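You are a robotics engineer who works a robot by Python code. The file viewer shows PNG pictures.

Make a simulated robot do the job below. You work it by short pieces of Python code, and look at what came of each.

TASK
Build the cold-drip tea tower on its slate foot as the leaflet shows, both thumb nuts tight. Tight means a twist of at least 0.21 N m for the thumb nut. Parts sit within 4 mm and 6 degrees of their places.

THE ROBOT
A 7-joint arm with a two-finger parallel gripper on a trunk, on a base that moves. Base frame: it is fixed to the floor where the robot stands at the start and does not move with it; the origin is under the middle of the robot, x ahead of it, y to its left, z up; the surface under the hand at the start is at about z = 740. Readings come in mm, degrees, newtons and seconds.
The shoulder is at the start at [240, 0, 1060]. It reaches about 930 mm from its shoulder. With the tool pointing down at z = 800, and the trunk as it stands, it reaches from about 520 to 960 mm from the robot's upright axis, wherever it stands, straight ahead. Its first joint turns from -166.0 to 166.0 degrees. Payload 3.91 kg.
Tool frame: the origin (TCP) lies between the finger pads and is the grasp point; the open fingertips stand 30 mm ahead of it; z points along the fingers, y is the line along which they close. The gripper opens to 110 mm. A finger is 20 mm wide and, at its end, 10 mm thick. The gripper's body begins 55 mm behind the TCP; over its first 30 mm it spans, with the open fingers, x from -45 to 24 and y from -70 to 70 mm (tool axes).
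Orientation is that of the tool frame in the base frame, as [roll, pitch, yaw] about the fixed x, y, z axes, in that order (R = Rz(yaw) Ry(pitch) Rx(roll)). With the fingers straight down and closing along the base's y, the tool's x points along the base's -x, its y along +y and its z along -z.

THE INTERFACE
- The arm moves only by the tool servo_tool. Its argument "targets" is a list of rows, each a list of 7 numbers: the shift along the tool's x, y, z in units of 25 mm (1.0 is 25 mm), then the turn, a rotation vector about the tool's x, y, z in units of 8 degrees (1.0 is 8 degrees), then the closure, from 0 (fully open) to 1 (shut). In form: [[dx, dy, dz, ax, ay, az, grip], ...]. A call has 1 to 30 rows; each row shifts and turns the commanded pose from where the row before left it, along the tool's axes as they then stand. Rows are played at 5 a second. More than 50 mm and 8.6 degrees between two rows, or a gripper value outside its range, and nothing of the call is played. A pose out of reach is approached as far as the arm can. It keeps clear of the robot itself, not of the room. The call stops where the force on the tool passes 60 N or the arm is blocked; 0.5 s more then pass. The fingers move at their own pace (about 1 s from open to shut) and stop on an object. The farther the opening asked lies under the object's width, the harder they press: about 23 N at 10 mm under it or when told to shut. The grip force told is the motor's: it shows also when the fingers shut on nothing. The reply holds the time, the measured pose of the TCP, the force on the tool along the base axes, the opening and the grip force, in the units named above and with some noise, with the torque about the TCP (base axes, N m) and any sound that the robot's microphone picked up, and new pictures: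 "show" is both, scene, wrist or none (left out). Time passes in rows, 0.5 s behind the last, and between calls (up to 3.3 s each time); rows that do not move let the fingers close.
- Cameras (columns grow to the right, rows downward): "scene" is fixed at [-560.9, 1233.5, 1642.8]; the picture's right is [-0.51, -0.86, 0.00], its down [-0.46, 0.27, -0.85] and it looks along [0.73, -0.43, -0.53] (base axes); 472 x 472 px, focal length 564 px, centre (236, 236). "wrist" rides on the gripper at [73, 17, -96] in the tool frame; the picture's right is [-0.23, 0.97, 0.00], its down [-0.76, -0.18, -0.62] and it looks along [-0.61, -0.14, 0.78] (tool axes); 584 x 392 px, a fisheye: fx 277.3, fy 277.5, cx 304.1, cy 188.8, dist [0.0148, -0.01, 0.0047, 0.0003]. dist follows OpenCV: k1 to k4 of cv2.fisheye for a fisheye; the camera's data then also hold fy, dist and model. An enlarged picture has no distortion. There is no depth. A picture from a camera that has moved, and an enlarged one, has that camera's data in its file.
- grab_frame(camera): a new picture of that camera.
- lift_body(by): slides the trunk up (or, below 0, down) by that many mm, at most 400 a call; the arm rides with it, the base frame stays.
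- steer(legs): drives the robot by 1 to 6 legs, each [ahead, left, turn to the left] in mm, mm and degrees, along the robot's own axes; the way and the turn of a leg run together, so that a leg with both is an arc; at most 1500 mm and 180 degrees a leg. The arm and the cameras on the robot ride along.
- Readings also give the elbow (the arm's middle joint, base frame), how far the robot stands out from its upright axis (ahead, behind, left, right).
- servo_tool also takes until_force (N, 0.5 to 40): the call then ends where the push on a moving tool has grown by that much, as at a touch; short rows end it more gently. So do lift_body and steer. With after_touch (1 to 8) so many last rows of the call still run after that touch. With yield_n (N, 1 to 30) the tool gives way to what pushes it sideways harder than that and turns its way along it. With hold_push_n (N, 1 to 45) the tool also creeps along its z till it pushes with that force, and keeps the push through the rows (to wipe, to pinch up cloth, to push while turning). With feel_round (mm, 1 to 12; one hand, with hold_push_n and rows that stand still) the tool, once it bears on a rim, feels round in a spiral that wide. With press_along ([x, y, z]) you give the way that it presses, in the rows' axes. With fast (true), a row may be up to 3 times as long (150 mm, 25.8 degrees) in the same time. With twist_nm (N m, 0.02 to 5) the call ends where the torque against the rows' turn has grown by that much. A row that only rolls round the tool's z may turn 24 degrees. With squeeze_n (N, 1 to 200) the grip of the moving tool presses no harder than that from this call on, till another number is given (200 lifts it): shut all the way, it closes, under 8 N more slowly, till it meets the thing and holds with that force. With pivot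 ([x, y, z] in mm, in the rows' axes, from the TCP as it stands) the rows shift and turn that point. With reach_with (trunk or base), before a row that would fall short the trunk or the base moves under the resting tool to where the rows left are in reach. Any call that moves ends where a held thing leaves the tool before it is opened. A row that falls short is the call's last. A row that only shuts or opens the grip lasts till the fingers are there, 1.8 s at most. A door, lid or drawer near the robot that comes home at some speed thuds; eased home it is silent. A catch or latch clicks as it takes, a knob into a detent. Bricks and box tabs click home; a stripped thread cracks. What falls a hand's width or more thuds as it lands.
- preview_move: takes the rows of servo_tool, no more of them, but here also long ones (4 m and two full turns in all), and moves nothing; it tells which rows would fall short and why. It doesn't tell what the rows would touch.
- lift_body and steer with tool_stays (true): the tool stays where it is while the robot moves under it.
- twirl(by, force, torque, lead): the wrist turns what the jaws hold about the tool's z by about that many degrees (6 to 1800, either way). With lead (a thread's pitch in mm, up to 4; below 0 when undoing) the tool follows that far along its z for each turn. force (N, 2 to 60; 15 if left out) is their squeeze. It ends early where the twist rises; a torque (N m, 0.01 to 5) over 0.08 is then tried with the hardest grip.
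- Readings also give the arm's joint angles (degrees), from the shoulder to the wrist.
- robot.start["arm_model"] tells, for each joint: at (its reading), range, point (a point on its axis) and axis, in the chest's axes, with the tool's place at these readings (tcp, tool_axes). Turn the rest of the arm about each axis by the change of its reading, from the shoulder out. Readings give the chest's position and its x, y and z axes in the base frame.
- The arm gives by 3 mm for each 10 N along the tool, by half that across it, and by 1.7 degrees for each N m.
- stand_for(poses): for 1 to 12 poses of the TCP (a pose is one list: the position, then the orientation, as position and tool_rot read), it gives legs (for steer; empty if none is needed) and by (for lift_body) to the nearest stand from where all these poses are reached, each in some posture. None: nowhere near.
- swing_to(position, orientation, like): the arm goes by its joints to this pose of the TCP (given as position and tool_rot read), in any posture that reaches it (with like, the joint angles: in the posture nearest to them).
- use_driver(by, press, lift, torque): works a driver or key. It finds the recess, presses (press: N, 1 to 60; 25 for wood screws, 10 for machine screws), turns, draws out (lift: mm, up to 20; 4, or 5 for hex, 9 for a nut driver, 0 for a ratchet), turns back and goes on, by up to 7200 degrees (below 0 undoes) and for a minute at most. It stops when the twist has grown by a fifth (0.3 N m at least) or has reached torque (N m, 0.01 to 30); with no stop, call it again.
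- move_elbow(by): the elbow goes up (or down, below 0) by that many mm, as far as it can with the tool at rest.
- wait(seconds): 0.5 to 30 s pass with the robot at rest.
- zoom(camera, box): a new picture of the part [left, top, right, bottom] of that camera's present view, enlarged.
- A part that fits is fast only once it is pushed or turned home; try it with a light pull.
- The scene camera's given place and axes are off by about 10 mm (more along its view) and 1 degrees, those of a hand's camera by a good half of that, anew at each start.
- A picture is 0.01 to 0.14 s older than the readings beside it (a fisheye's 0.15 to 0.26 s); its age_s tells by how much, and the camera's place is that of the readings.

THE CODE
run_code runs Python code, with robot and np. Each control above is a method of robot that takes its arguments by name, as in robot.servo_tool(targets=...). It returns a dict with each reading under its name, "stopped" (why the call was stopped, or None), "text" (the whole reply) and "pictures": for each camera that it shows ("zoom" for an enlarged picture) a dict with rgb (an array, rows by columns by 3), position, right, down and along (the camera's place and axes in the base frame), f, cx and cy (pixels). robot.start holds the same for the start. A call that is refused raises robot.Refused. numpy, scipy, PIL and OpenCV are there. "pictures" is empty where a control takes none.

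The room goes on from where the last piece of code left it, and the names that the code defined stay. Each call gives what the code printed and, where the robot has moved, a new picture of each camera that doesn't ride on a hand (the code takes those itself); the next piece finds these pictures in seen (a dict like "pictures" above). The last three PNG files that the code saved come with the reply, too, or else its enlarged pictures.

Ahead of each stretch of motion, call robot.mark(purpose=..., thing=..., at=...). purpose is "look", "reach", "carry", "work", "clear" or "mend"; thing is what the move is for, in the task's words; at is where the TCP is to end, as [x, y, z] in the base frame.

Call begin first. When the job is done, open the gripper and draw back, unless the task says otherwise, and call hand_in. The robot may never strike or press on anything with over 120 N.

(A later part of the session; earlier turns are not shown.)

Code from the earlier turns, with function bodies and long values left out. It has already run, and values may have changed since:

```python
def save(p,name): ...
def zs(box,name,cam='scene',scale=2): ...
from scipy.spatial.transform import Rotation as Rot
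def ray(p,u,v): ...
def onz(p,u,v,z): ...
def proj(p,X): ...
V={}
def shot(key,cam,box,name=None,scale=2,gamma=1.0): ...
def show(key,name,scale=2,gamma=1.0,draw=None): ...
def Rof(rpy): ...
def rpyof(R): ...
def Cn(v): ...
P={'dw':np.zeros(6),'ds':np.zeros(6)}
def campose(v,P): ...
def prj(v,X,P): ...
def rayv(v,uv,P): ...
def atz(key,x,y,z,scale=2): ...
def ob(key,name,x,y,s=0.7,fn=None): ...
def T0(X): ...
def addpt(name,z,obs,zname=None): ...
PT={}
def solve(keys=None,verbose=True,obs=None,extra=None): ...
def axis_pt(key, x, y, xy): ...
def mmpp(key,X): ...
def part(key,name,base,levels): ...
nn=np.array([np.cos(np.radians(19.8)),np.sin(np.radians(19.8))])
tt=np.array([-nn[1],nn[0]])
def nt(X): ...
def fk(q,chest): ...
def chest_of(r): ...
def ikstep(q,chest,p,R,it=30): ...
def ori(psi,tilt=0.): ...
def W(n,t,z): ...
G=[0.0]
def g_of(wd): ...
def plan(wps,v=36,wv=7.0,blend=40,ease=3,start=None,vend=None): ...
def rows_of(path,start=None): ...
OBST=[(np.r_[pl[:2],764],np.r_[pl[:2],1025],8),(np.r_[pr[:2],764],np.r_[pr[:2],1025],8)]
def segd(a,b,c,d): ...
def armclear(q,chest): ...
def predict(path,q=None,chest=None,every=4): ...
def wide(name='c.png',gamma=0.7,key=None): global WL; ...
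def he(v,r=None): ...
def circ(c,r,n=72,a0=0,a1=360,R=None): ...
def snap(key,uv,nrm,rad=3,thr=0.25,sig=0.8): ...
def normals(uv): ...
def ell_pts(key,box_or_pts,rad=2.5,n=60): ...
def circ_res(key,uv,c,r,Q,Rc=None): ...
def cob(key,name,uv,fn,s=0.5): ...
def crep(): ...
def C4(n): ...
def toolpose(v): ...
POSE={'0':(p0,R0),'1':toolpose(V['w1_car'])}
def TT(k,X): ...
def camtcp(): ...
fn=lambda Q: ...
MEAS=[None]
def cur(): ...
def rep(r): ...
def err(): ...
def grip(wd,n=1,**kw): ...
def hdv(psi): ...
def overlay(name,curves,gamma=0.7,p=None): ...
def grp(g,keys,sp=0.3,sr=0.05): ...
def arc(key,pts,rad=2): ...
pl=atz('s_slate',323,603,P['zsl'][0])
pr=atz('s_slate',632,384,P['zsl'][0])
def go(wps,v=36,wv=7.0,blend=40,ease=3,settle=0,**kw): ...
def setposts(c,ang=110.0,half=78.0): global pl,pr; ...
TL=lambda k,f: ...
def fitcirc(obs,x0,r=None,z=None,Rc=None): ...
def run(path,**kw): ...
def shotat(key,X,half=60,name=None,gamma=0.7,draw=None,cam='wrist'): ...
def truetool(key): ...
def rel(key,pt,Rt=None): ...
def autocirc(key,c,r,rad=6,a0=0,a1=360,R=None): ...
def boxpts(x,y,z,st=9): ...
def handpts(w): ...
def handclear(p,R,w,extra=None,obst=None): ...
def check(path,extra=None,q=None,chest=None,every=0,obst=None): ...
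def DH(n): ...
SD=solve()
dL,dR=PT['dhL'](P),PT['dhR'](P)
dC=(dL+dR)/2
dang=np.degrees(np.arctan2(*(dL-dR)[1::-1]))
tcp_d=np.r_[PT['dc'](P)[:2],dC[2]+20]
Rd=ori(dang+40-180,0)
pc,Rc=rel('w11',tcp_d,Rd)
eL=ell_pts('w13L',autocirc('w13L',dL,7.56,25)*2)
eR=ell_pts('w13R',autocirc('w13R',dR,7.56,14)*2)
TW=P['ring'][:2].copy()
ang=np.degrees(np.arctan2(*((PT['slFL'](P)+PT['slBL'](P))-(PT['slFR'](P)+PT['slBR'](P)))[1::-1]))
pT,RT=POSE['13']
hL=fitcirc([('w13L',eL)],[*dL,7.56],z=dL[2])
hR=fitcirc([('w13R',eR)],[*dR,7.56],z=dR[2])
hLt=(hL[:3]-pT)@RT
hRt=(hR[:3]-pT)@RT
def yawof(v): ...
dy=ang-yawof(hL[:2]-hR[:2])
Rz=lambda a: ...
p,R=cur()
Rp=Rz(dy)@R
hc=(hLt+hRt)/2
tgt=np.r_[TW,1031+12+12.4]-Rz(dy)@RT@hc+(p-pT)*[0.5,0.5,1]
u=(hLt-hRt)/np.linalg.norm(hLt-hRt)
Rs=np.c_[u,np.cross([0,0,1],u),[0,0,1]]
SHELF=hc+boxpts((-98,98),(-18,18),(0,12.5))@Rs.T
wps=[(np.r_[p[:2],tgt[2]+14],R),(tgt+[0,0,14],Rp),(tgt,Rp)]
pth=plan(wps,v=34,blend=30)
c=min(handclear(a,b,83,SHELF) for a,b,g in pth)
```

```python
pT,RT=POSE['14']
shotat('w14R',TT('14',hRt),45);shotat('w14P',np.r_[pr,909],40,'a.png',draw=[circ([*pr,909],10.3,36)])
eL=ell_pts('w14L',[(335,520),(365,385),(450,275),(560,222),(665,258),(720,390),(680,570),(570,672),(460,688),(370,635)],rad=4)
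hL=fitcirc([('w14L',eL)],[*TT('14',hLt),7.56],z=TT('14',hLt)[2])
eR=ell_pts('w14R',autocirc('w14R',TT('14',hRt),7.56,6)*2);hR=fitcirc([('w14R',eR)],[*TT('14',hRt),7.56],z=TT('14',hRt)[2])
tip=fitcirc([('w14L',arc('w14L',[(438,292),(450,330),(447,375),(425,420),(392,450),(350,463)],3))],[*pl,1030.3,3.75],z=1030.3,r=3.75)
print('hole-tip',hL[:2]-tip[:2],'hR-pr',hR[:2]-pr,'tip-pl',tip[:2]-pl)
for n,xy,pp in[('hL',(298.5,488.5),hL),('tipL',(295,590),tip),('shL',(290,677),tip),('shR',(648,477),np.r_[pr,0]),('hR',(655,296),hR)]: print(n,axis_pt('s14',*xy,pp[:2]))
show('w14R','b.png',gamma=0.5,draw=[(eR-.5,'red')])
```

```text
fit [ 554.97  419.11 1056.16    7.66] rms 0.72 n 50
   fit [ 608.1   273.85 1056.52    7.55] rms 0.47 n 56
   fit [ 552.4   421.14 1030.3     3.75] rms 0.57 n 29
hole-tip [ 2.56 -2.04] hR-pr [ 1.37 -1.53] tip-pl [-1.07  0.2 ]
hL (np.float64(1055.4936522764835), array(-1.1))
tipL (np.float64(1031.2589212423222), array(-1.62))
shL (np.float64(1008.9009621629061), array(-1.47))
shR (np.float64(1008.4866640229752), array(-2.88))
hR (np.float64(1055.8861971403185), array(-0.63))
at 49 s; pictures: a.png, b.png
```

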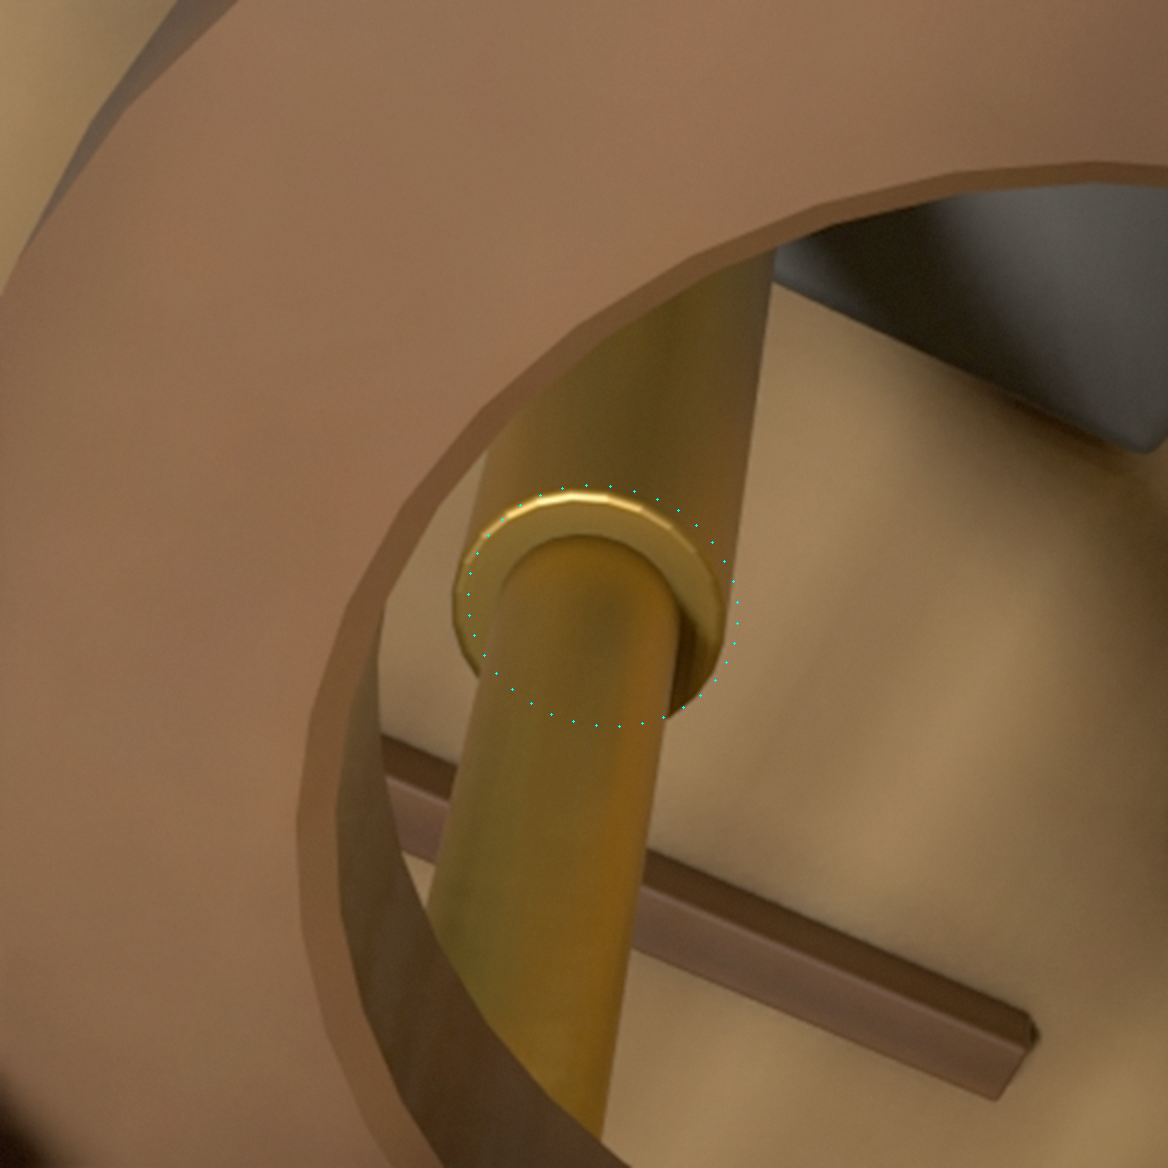

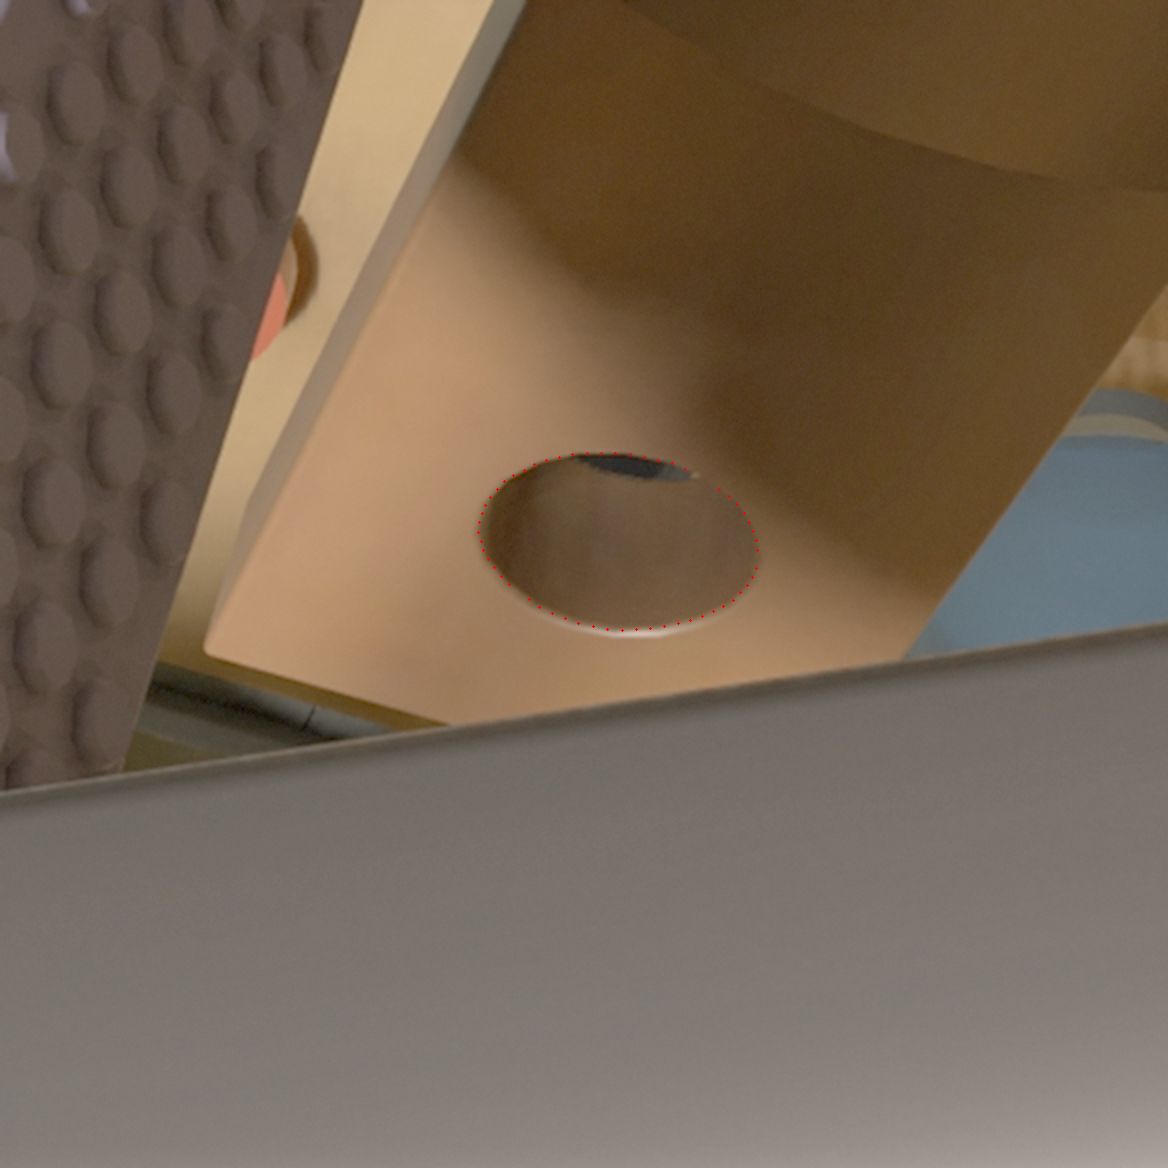

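```python
d=-1.6*nn+2.5*tt
p,R=cur()
r=go([(p+[*d,-7],R),(p+[*d,-28],R)],v=5,ease=0,blend=0,until_force=3,settle=2)
POSE['15']=MEAS[0];wide(None)
shotat('w15L',TT('15',hLt),40,'a.png');shotat('w15R',TT('15',hRt),35,'b.png',0.5)
shotat('s15',np.r_[TW,1025],40,'c.png',0.6,cam='scene')
```

```text
t 50.9 stop None pos [579.5, 349.6, 1047.4] rot [180.0, 0.1, 150.3] F [-0.2, 0.1, -1.1] T [0.02, -0.01, 0.0] w 82.8 gf 24.1
  q [7.7, 102.9, -84.7, 104.3, -76.3, 91.7, -53.0] elbow [ 551. -213.] 1232.4 chest z 1148.2 clear 119 ['mean force: [0.22, 1.02, -1.07]', "joints allow a turn about the tool's z of: [230.0, -120.0]"]
  tcp [ 578.48  348.95 1047.54] nt [662.48 132.37] meas-cmd [ 0.25 -1.21 -1.99] [ 0.27 -0.1  -0.  ]
at 51 s; pictures: scene, a.png, b.png, c.png
```

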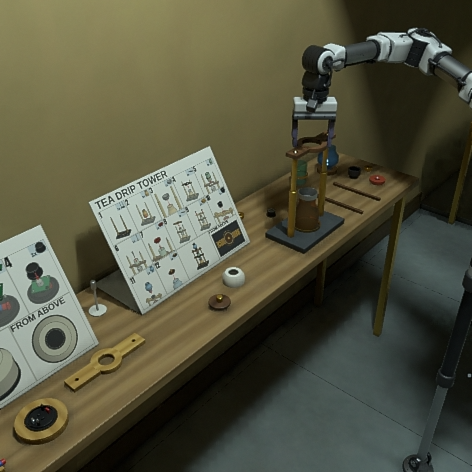

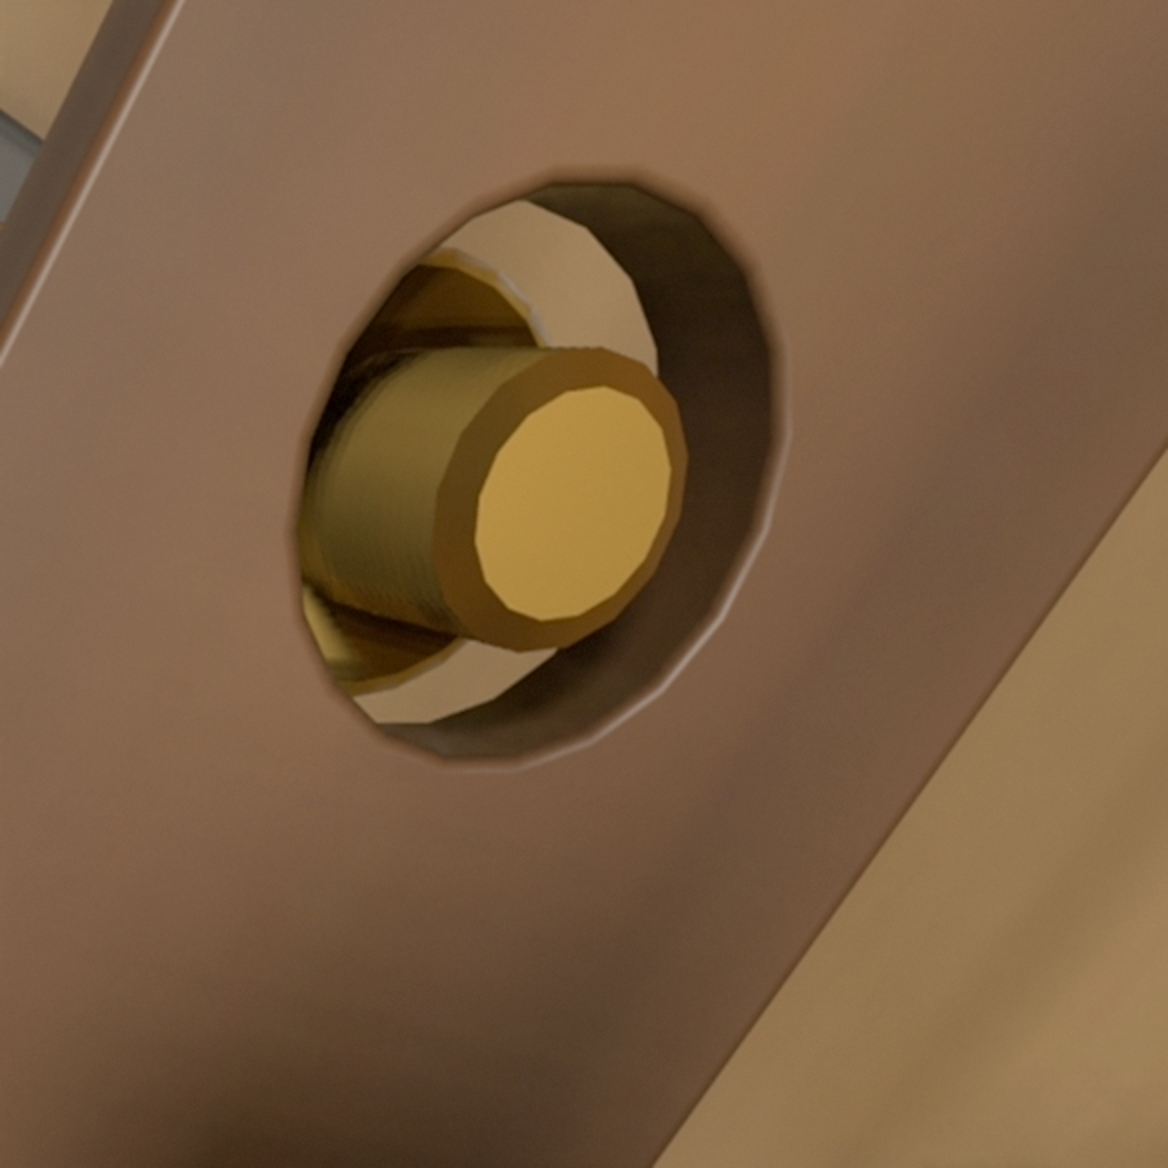

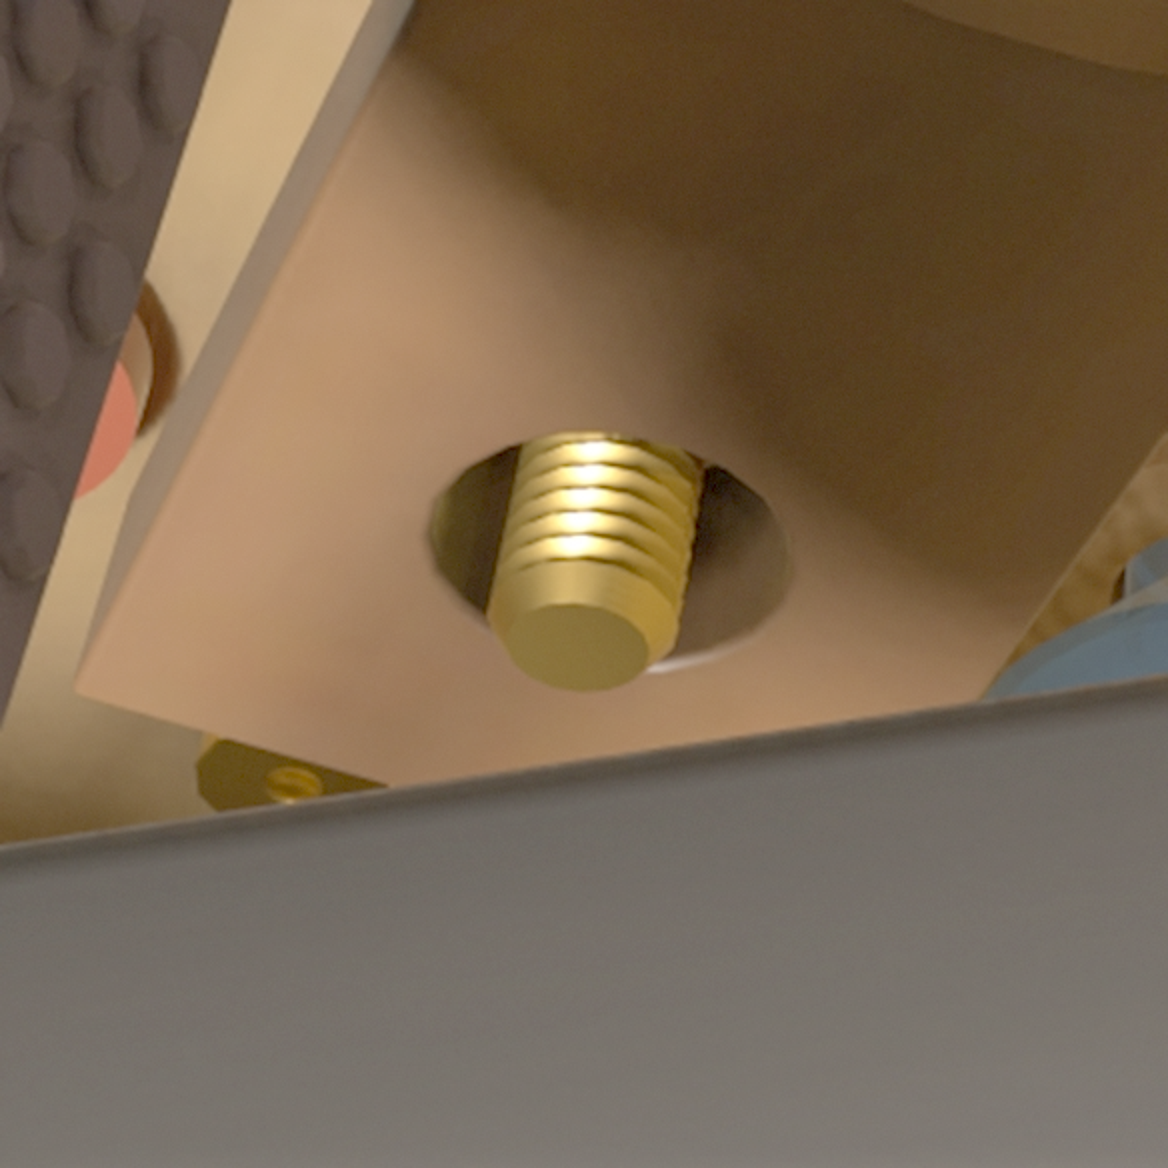

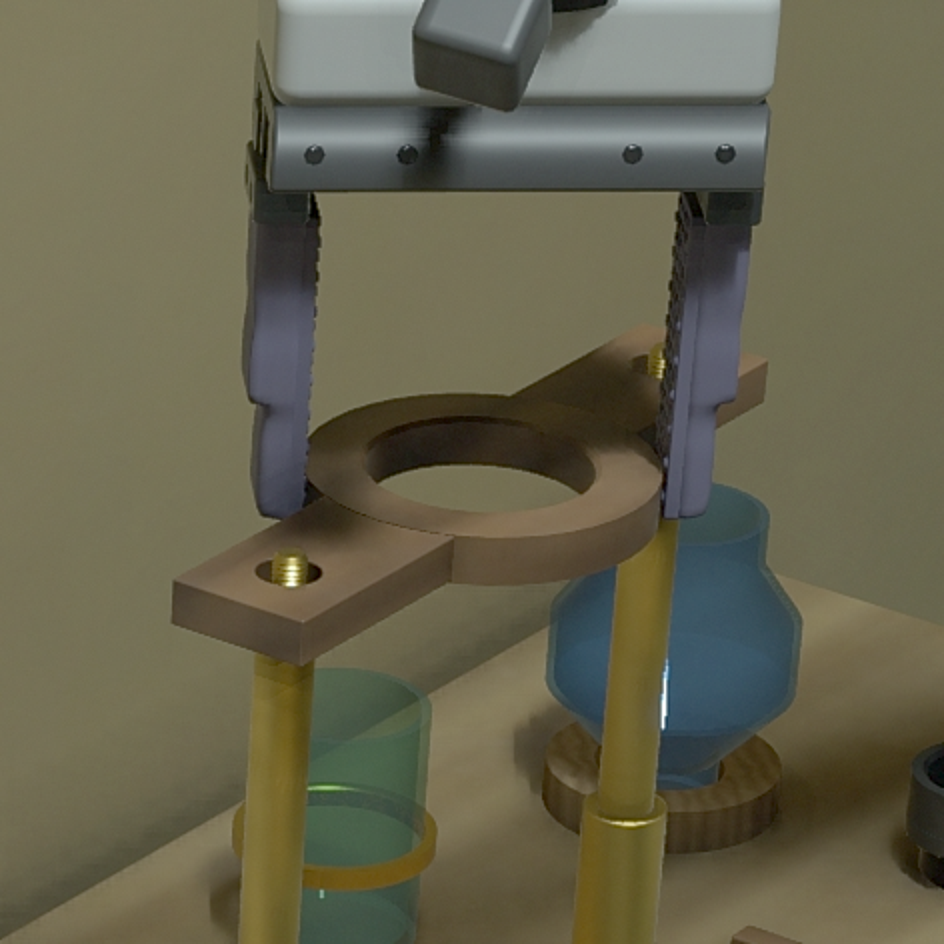

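```python
zL,zR=TT('15',hLt)[2],TT('15',hRt)[2]
hL=fitcirc([('w15L',ell_pts('w15L',[(298,540),(345,355),(440,240),(590,181),(700,220),(776,390),(718,610),(590,733),(450,762),(340,685)],rad=4))],[*TT('15',hLt),7.56],z=zL)
hR=fitcirc([('w15R',arc('w15R',[(520,445),(465,470),(434,510),(440,570),(482,615)],4)),('w15R',arc('w15R',[(710,465),(765,505),(791,560),(765,625),(700,657)],4))],[*TT('15',hRt),7.56],z=zR,r=7.56)
tL=fitcirc([('w15L',ell_pts('w15L',[(476,530),(497,450),(560,393),(620,390),(668,440),(660,530),(600,600),(540,619),(495,590)],rad=4))],[*pl,0,2.8],z=zL+4.2)
tR=fitcirc([('w15R',ell_pts('w15R',[(510,642),(530,613),(580,603),(630,620),(648,652),(630,680),(585,691),(530,675)],rad=3))],[*pr,0,2.8],z=zR+4.2)
eL=tL[:2]-hL[:2];eR=tR[:2]-hR[:2];print('tip-hole L',nt(eL),'R',nt(eR),'spacing',np.linalg.norm(tL[:2]-tR[:2]),'angle',yawof(tL-tR),'mid',(tL+tR)/2)
for n,xy,pp in[('hL',(288.5,572),hL),('tipL',(289.5,555),tL)]: print(n,axis_pt('s15',*xy,pp[:2]))
```

```text
fit [ 551.24  421.68 1027.63    7.66] rms 0.97 n 42
   fit [ 604.75  276.58 1027.9     7.56] rms 1.30 n 59
   fit [ 551.38  421.41 1031.83    2.96] rms 0.28 n 60
   fit [ 604.85  275.29 1032.1     2.94] rms 0.22 n 56
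tip-hole L [ 0.04 -0.31] R [-0.35 -1.25] spacing 155.59330597103275 angle 110.10004178714554 mid [ 578.11  348.35 1031.96    2.95]
hL (np.float64(1027.8657039769146), array(-1.29))
tipL (np.float64(1031.8733574395692), array(-1.19))
at 51 s; pictures: none, as the robot has not moved
```

```python
p,R=cur();d=-0.2*nn-0.55*tt
path=[(p+[*d,-z],R,G[0]) for z in [2,4,6,8,10,13]+list(np.arange(18,103,5))+[104,106,108,110,112]]
r=run(path,until_force=5)
print('travel',MEAS[0][0][2]-POSE['15'][0][2])
shotat('s16',np.r_[TW,930],45,'a.png',0.6,cam='scene');wide()
```

```text
t 57.1 stop stopped in row 28: the force on the tool changed by as much as was asked; the commanded pose now lies on the row's line, as far along as the tool got pos [580.2, 348.4, 941.9] rot [179.9, 0.1, 150.2] F [0.5, 0.3, 1.6] T [0.02, 0.05, 0.01] w 82.8 gf 23.4
  q [7.4, 95.8, -94.7, 106.7, -86.0, 83.8, -51.5] elbow [ 562. -215.] 1183.6 chest z 1148.1 clear 38 ["joints allow a turn about the tool's z of: [230.0, -120.0]", "stopped in row 28: the force on the tool changed by as much as was asked; the commanded pose now lies on the row's line, as far along as the tool got"]
  tcp [579.98 348.23 940.75] nt [663.65 131.19] meas-cmd [ 1.75 -1.34  0.  ] [ 0.32 -0.15 -0.1 ]
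travel -106.79314629074997
at 57 s; pictures: scene, a.png, c.png
```

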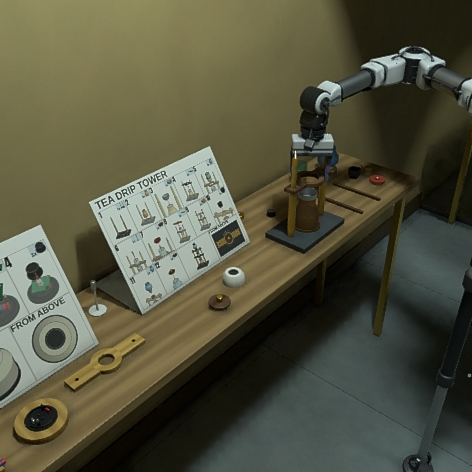

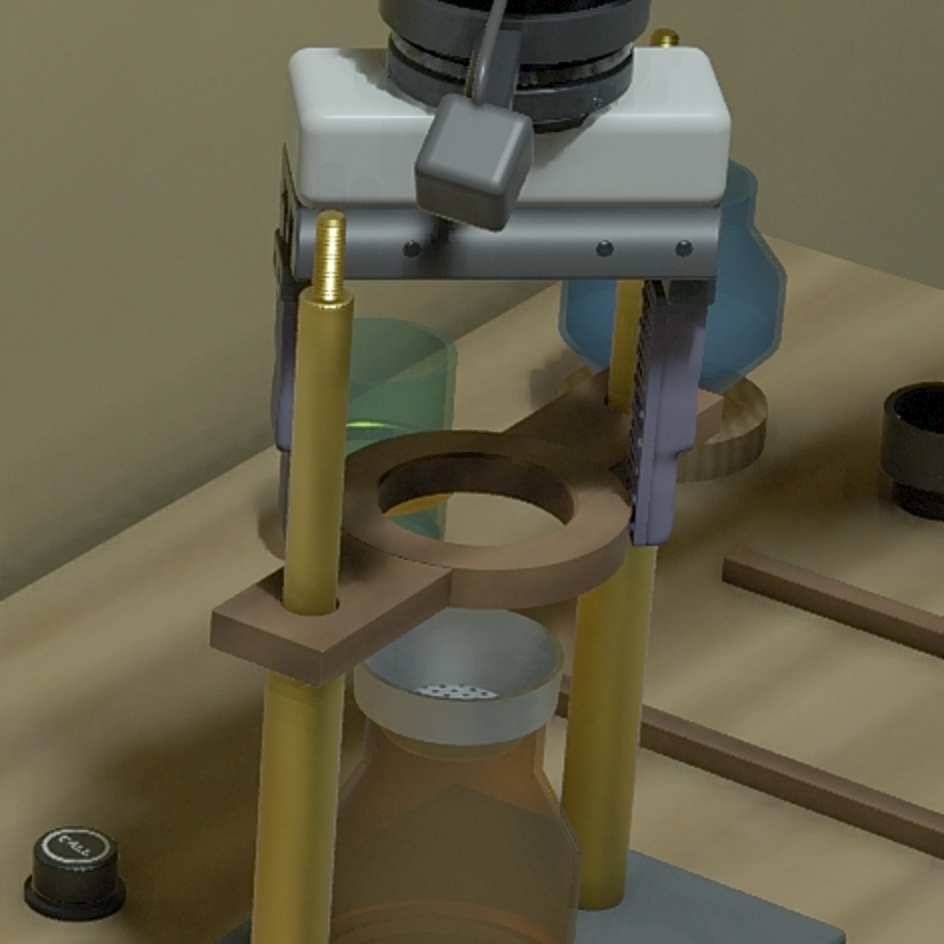

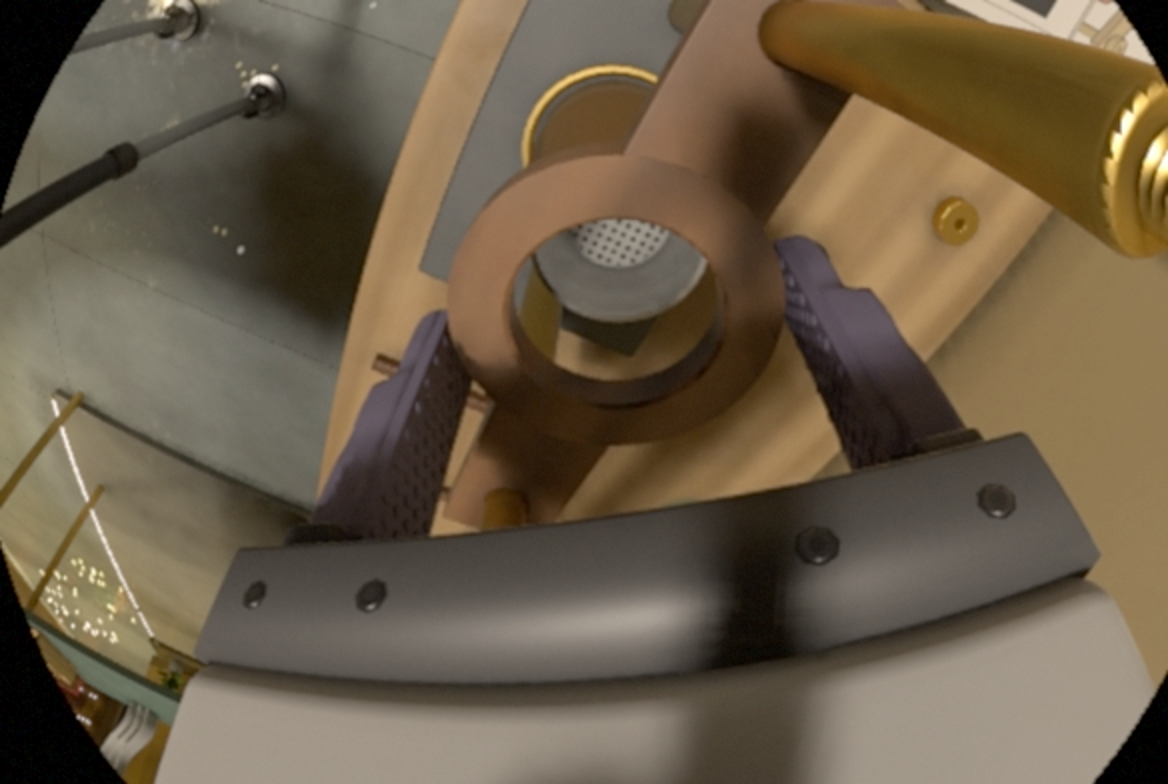

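```python
TW=np.array([579.3,348.3]);setposts(TW,110.1,77.7)
OBST[:]=[(np.r_[x,764],np.r_[x,1028],6) for x in(pl,pr)]+[(np.r_[x,764],np.r_[x,900],10.5) for x in(pl,pr)]+[(np.r_[TW,764],np.r_[TW,848],38)]
Rg=ori(12,0);gT=P['grnT'][:3].copy();tcp_g=gT+[0,0,6]
p,R=cur();G0=G[0];G[0]=g_of(98)
wps=[(np.r_[p[:2],1085],R,98),(W(785,-20,1075),ori(0,0),85),(tcp_g+[0,0,70],Rg,80),(tcp_g+[0,0,42],Rg,80)]
pth=plan(wps,v=38,blend=35);check(pth,every=5);G[0]=G0
c=min(handclear(a,b,110*(1-g)) for a,b,g in pth[5:])
if c>10:
    robot.mark(purpose='clear',thing='dark shelf',at=[float(x) for x in wps[0][0]])
    r=grip(98,1)
    robot.mark(purpose='reach',thing='green chamber',at=[float(x) for x in tcp_g])
    r=go(wps,v=38,blend=35,settle=2);POSE['17']=MEAS[0]
    wide();shotat('w17',gT-[0,0,25],75,'a.png',draw=[circ(gT,25.5)])
```

```text
rows 19 hand clear [  7  16  35  41  41  28  19  35  72 108 122 107  96  99 114 134 148 151 151]
0 nt [662. 133.] 947 q [  7.  96. -94. 107. -85.  84. -51.] elbow [ 561. -212.] 1185 clear 39 err 0.000
5 nt [677. 115.] 1082 q [  9. 105. -82. 101. -74.  95. -60.] elbow [ 546. -219.] 1246 clear 145 err 0.000
10 nt [786. -21.] 1064 q [  18.  100.  -83.   86.  -81.   98. -111.] elbow [ 528. -269.] 1213 clear 169 err 0.000
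15 nt [ 851. -103.] 916 q [  18.   88.  -92.   71.  -91.   88. -137.] elbow [ 532. -273.] 1136 clear 183 err 0.000
18 nt [ 861. -115.] 866 q [  17.   84.  -94.   67.  -93.   84. -142.] elbow [ 535. -266.] 1111 clear 179 err 0.000
min clear 39
t 58.0 stop None pos [580.2, 348.4, 941.9] rot [180.0, 0.1, 150.2] F [0.0, -1.1, -0.1] T [0.0, 0.01, -0.01] w 97.8 gf 0.0
  q [7.4, 95.8, -94.7, 106.7, -86.0, 83.8, -51.5] elbow [ 562. -215.] 1183.6 chest z 1148.2 clear 37 ['mean force: [-0.05, 0.1, -0.02]', "joints allow a turn about the tool's z of: [230.0, -120.0]"]
  tcp [579.97 348.22 940.65] nt [663.64 131.18] meas-cmd [ 1.74 -1.35 -0.1 ] [ 0.32 -0.14 -0.1 ]
t 62.4 stop None pos [851.3, 182.0, 866.6] rot [180.0, -0.1, -168.2] F [0.0, 0.1, -0.1] T [0.02, -0.01, -0.04] w 79.9 gf 0.0
  q [16.6, 85.0, -95.0, 65.9, -92.4, 83.5, -142.2] elbow [ 537. -264.] 1117.1 chest z 1148.2 clear 181 ['mean force: [-0.27, 0.15, 0.02]', "joints allow a turn about the tool's z of: [310.0, -30.0]"]
  tcp [851.15 180.67 866.19] nt [ 862.03 -118.33] meas-cmd [ 1.97 -2.54  0.31] [ 0.19  0.16 -0.21]
at 62 s; pictures: scene, c.png, a.png
```

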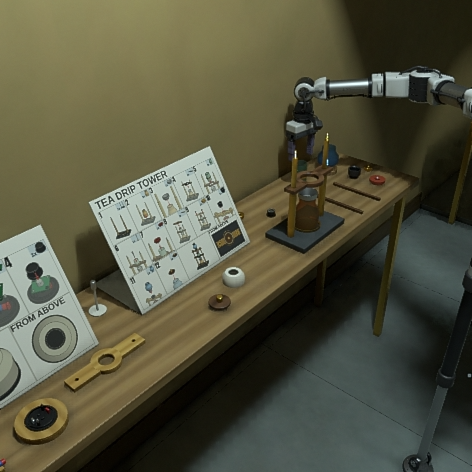

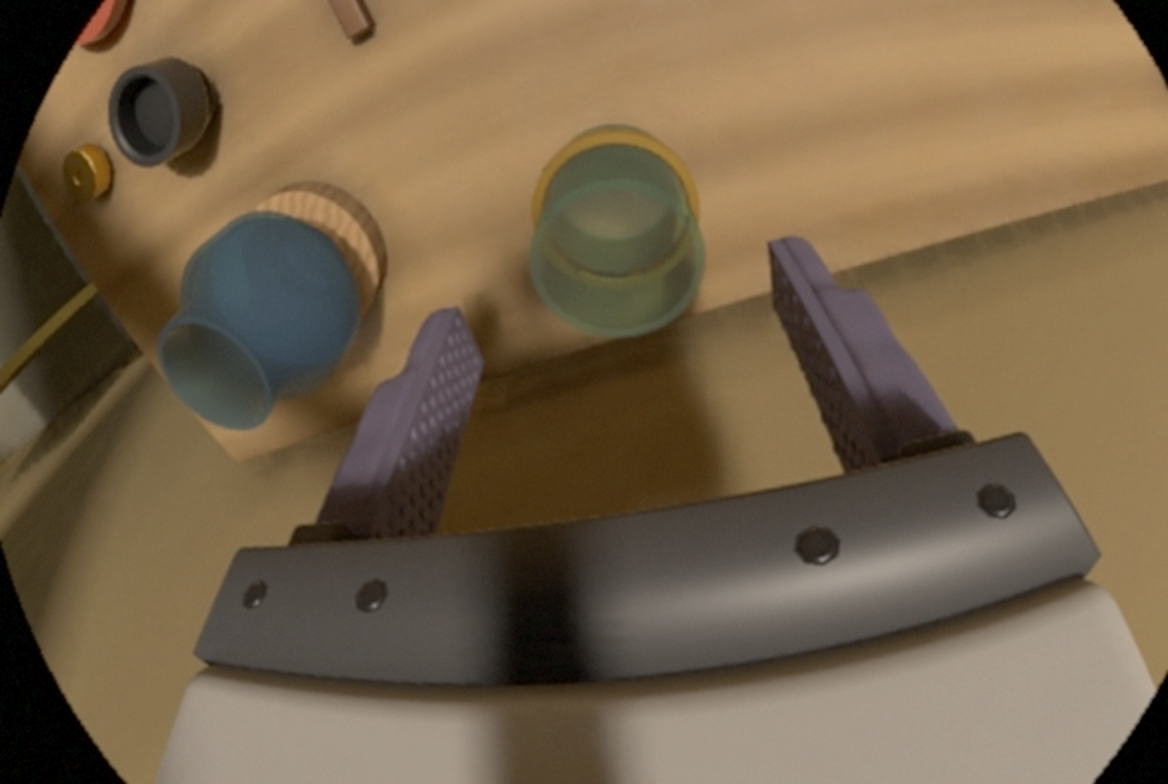

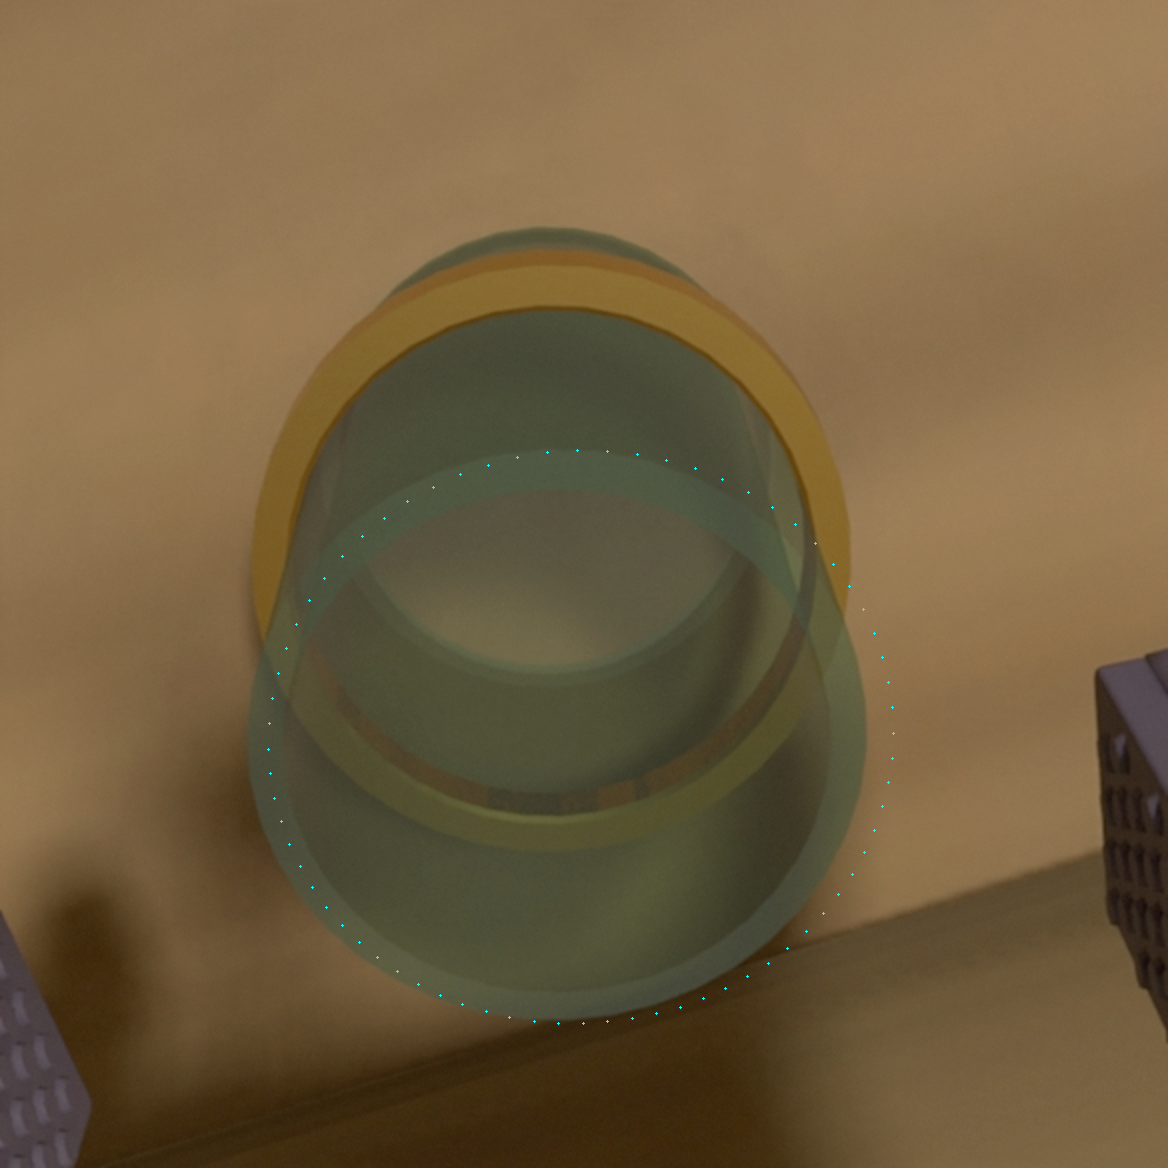

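```python
e=ell_pts('w17',[(248,745),(320,555),(440,470),(560,450),(720,490),(830,600),(866,735),(790,925),(560,1020),(340,940)],rad=3)
g=fitcirc([('w17',e)],[*gT,25.5],z=gT[2]);g2=fitcirc([('w17',e)],[*gT,25.5],r=25.5)
inner=fitcirc([('w17',ell_pts('w17',[(285,745),(350,580),(560,489),(740,555),(830,735),(765,905),(560,990),(360,915)],rad=3))],[*gT,22.5],z=gT[2])
shot('w17_gl','wrist',[70,85,200,220]);shot('w17_cup','wrist',[25,20,120,105])
def loc(pt,Rt=None):
    """commanded pose that brings the tool to pt, for a point measured in a picture from the present pose"""
    pm,Rm=MEAS[0];pc,Rc=cur()
    return pc+(pt-pm),(Rc if Rt is None else Rt@Rm.T@Rc)
tcp_g=np.r_[g[:2],gT[2]+6]
robot.mark(purpose='reach',thing='green chamber',at=[float(x) for x in tcp_g])
pc,Rc=loc(tcp_g,Rg)
r=go([(pc+[0,0,28],Rc,76)],v=10,ease=0)
r=go([(pc,Rc)],v=5,ease=0,until_force=4)
wide()
```

```text
fit [848.83 181.22 817.88  25.3 ] rms 0.29 n 57
   fit [849.4  181.23 816.73  25.5 ] rms 0.29 n 57
   fit [848.82 181.22 817.88  22.36] rms 0.30 n 60
t 63.4 stop None pos [848.1, 182.7, 851.7] rot [-179.7, 0.3, -167.7] F [-0.4, -0.5, 0.3] T [0.03, -0.02, -0.01] w 75.9 gf 0.1
  q [16.7, 84.0, -96.0, 66.6, -93.5, 82.1, -141.8] elbow [ 536. -267.] 1105.4 chest z 1148.2 clear 175 ["joints allow a turn about the tool's z of: [310.0, -30.0]"]
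  tcp [847.4  182.35 851.3 ] nt [ 859.07 -115.48] meas-cmd [ 0.54 -1.41 -0.27] [ 0.05 -0.07  0.07]
t 65.1 stop None pos [847.9, 181.9, 825.0] rot [-179.7, 0.2, -167.7] F [0.3, 0.6, -0.8] T [-0.05, 0.01, 0.02] w 75.9 gf 0.0
  q [16.1, 82.0, -97.3, 65.1, -94.6, 80.0, -142.4] elbow [ 535. -260.] 1090.3 chest z 1148.2 clear 171 ["joints allow a turn about the tool's z of: [320.0, -30.0]"]
  tcp [846.55 181.54 824.86] nt [ 857.99 -115.95] meas-cmd [-0.31 -2.23  1.28] [-0.06 -0.03  0.2 ]
at 65 s; pictures: scene, c.png
```

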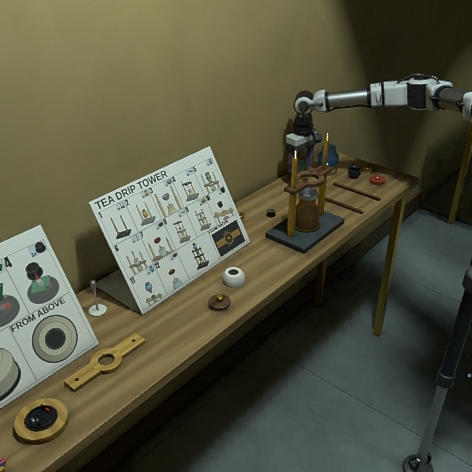

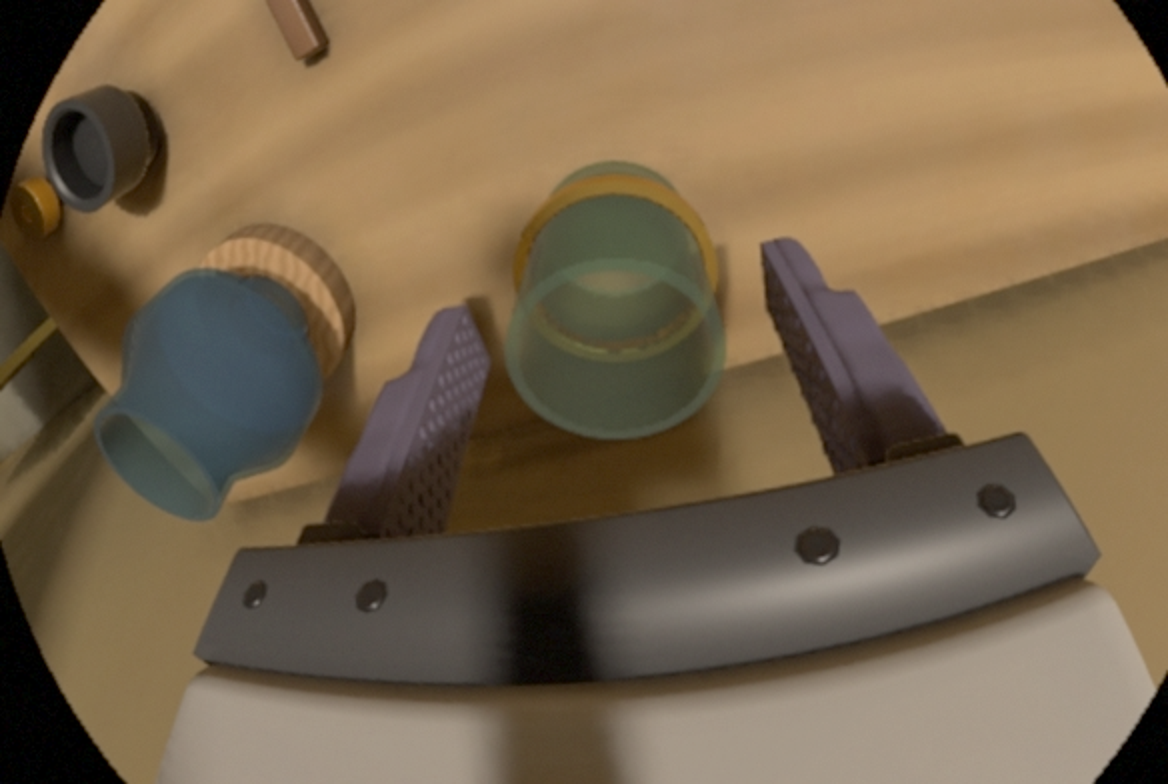

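```python
r=grip(30,2);wide(None);POSE['18']=MEAS[0]
shotat('w18',gT,80)
e=ell_pts('w18',autocirc('w18',g[:3],25.4,12)*2,rad=3)
gg=fitcirc([('w18',e)],[*gT,25.4],r=25.4)
h_g=(gg[:3]-MEAS[0][0])@MEAS[0][1];print(h_g)
show('w18','a.png',gamma=.7,draw=[(e-.5,'red')])
if not(abs(h_g[0])<4 and abs(h_g[1])<1.5): h_g=np.array([-1.,0,6.5])
h_g[2]=6.7
p,R=cur();Rp=Rz(8)@R
GREEN=np.concatenate([circ([h_g[0],0,z],30.5,24) for z in(7,30,50,70,84)])
tgt=np.r_[TW,921+14+77.5]-Rp@h_g+(p-MEAS[0][0])*[0.5,0.5,1]
OB2=OBST+[(np.r_[pl+20*tt,903],np.r_[pr-20*tt,903],18)]
wps=[(p+[0,0,70],R),(W(790,60,1020),Rp),(W(725,125,tgt[2]+14),Rp),(tgt+[0,0,10],Rp),(tgt,Rp)]
pth=plan(wps,v=34,blend=35);check(pth,GREEN,obst=OB2)
c=min(handclear(a,b,51,GREEN,OB2) for a,b,g_ in pth)
robot.mark(purpose='carry',thing='green chamber',at=[float(x) for x in tgt-[0,0,43]])
if c>10 and 47<r['gripper_width']<54:
    r=go(wps,v=34,blend=35,settle=2);POSE['19']=MEAS[0]
    wide();shotat('w19',np.r_[TW,965],105,'a.png',draw=[circ([*TW,921],41.7)])
    shotat('s19',np.r_[TW,960],40,'b.png',0.6,cam='scene')
```

```text
t 66.3 stop None pos [848.0, 181.7, 824.9] rot [-179.7, 0.3, -167.7] F [1.5, -0.5, 0.6] T [0.0, -0.02, 0.01] w 50.8 gf 23.0
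  q [16.1, 82.0, -97.3, 65.1, -94.6, 80.0, -142.4] elbow [ 535. -260.] 1090.3 chest z 1148.2 clear 171 ['mean force: [-0.14, -0.14, 0.19]', "joints allow a turn about the tool's z of: [320.0, -30.0]"]
  tcp [846.69 181.3  824.8 ] nt [ 858.05 -116.23] meas-cmd [-0.17 -2.46  1.22] [-0.06 -0.06  0.18]
   fit [848.15 181.66 817.32  25.4 ] rms 0.51 n 53
[-1.48  0.08  7.48]
rows 17 hand clear [122 125 131 133 114  90  69  57  60  68  73  56  39  26  22  18  13]
min clear 92
t 70.2 stop None pos [578.6, 346.2, 1017.5] rot [-179.9, 0.1, -159.9] F [0.4, 0.1, -0.6] T [0.02, 0.0, 0.01] w 50.8 gf 22.7
  q [7.8, 97.2, -84.2, 105.9, -81.7, 93.6, -101.5] elbow [ 559. -218.] 1194.7 chest z 1146.3 clear 92 ['mean force: [-0.05, 0.14, -0.88]', "joints allow a turn about the tool's z of: [280.0, -70.0]"]
  tcp [ 578.45  346.13 1017.29] nt [661.5  129.72] meas-cmd [ 0.45 -2.84 -0.68] [ 0.22 -0.03  0.03]
at 70 s; pictures: scene, c.png, a.png, b.png
```

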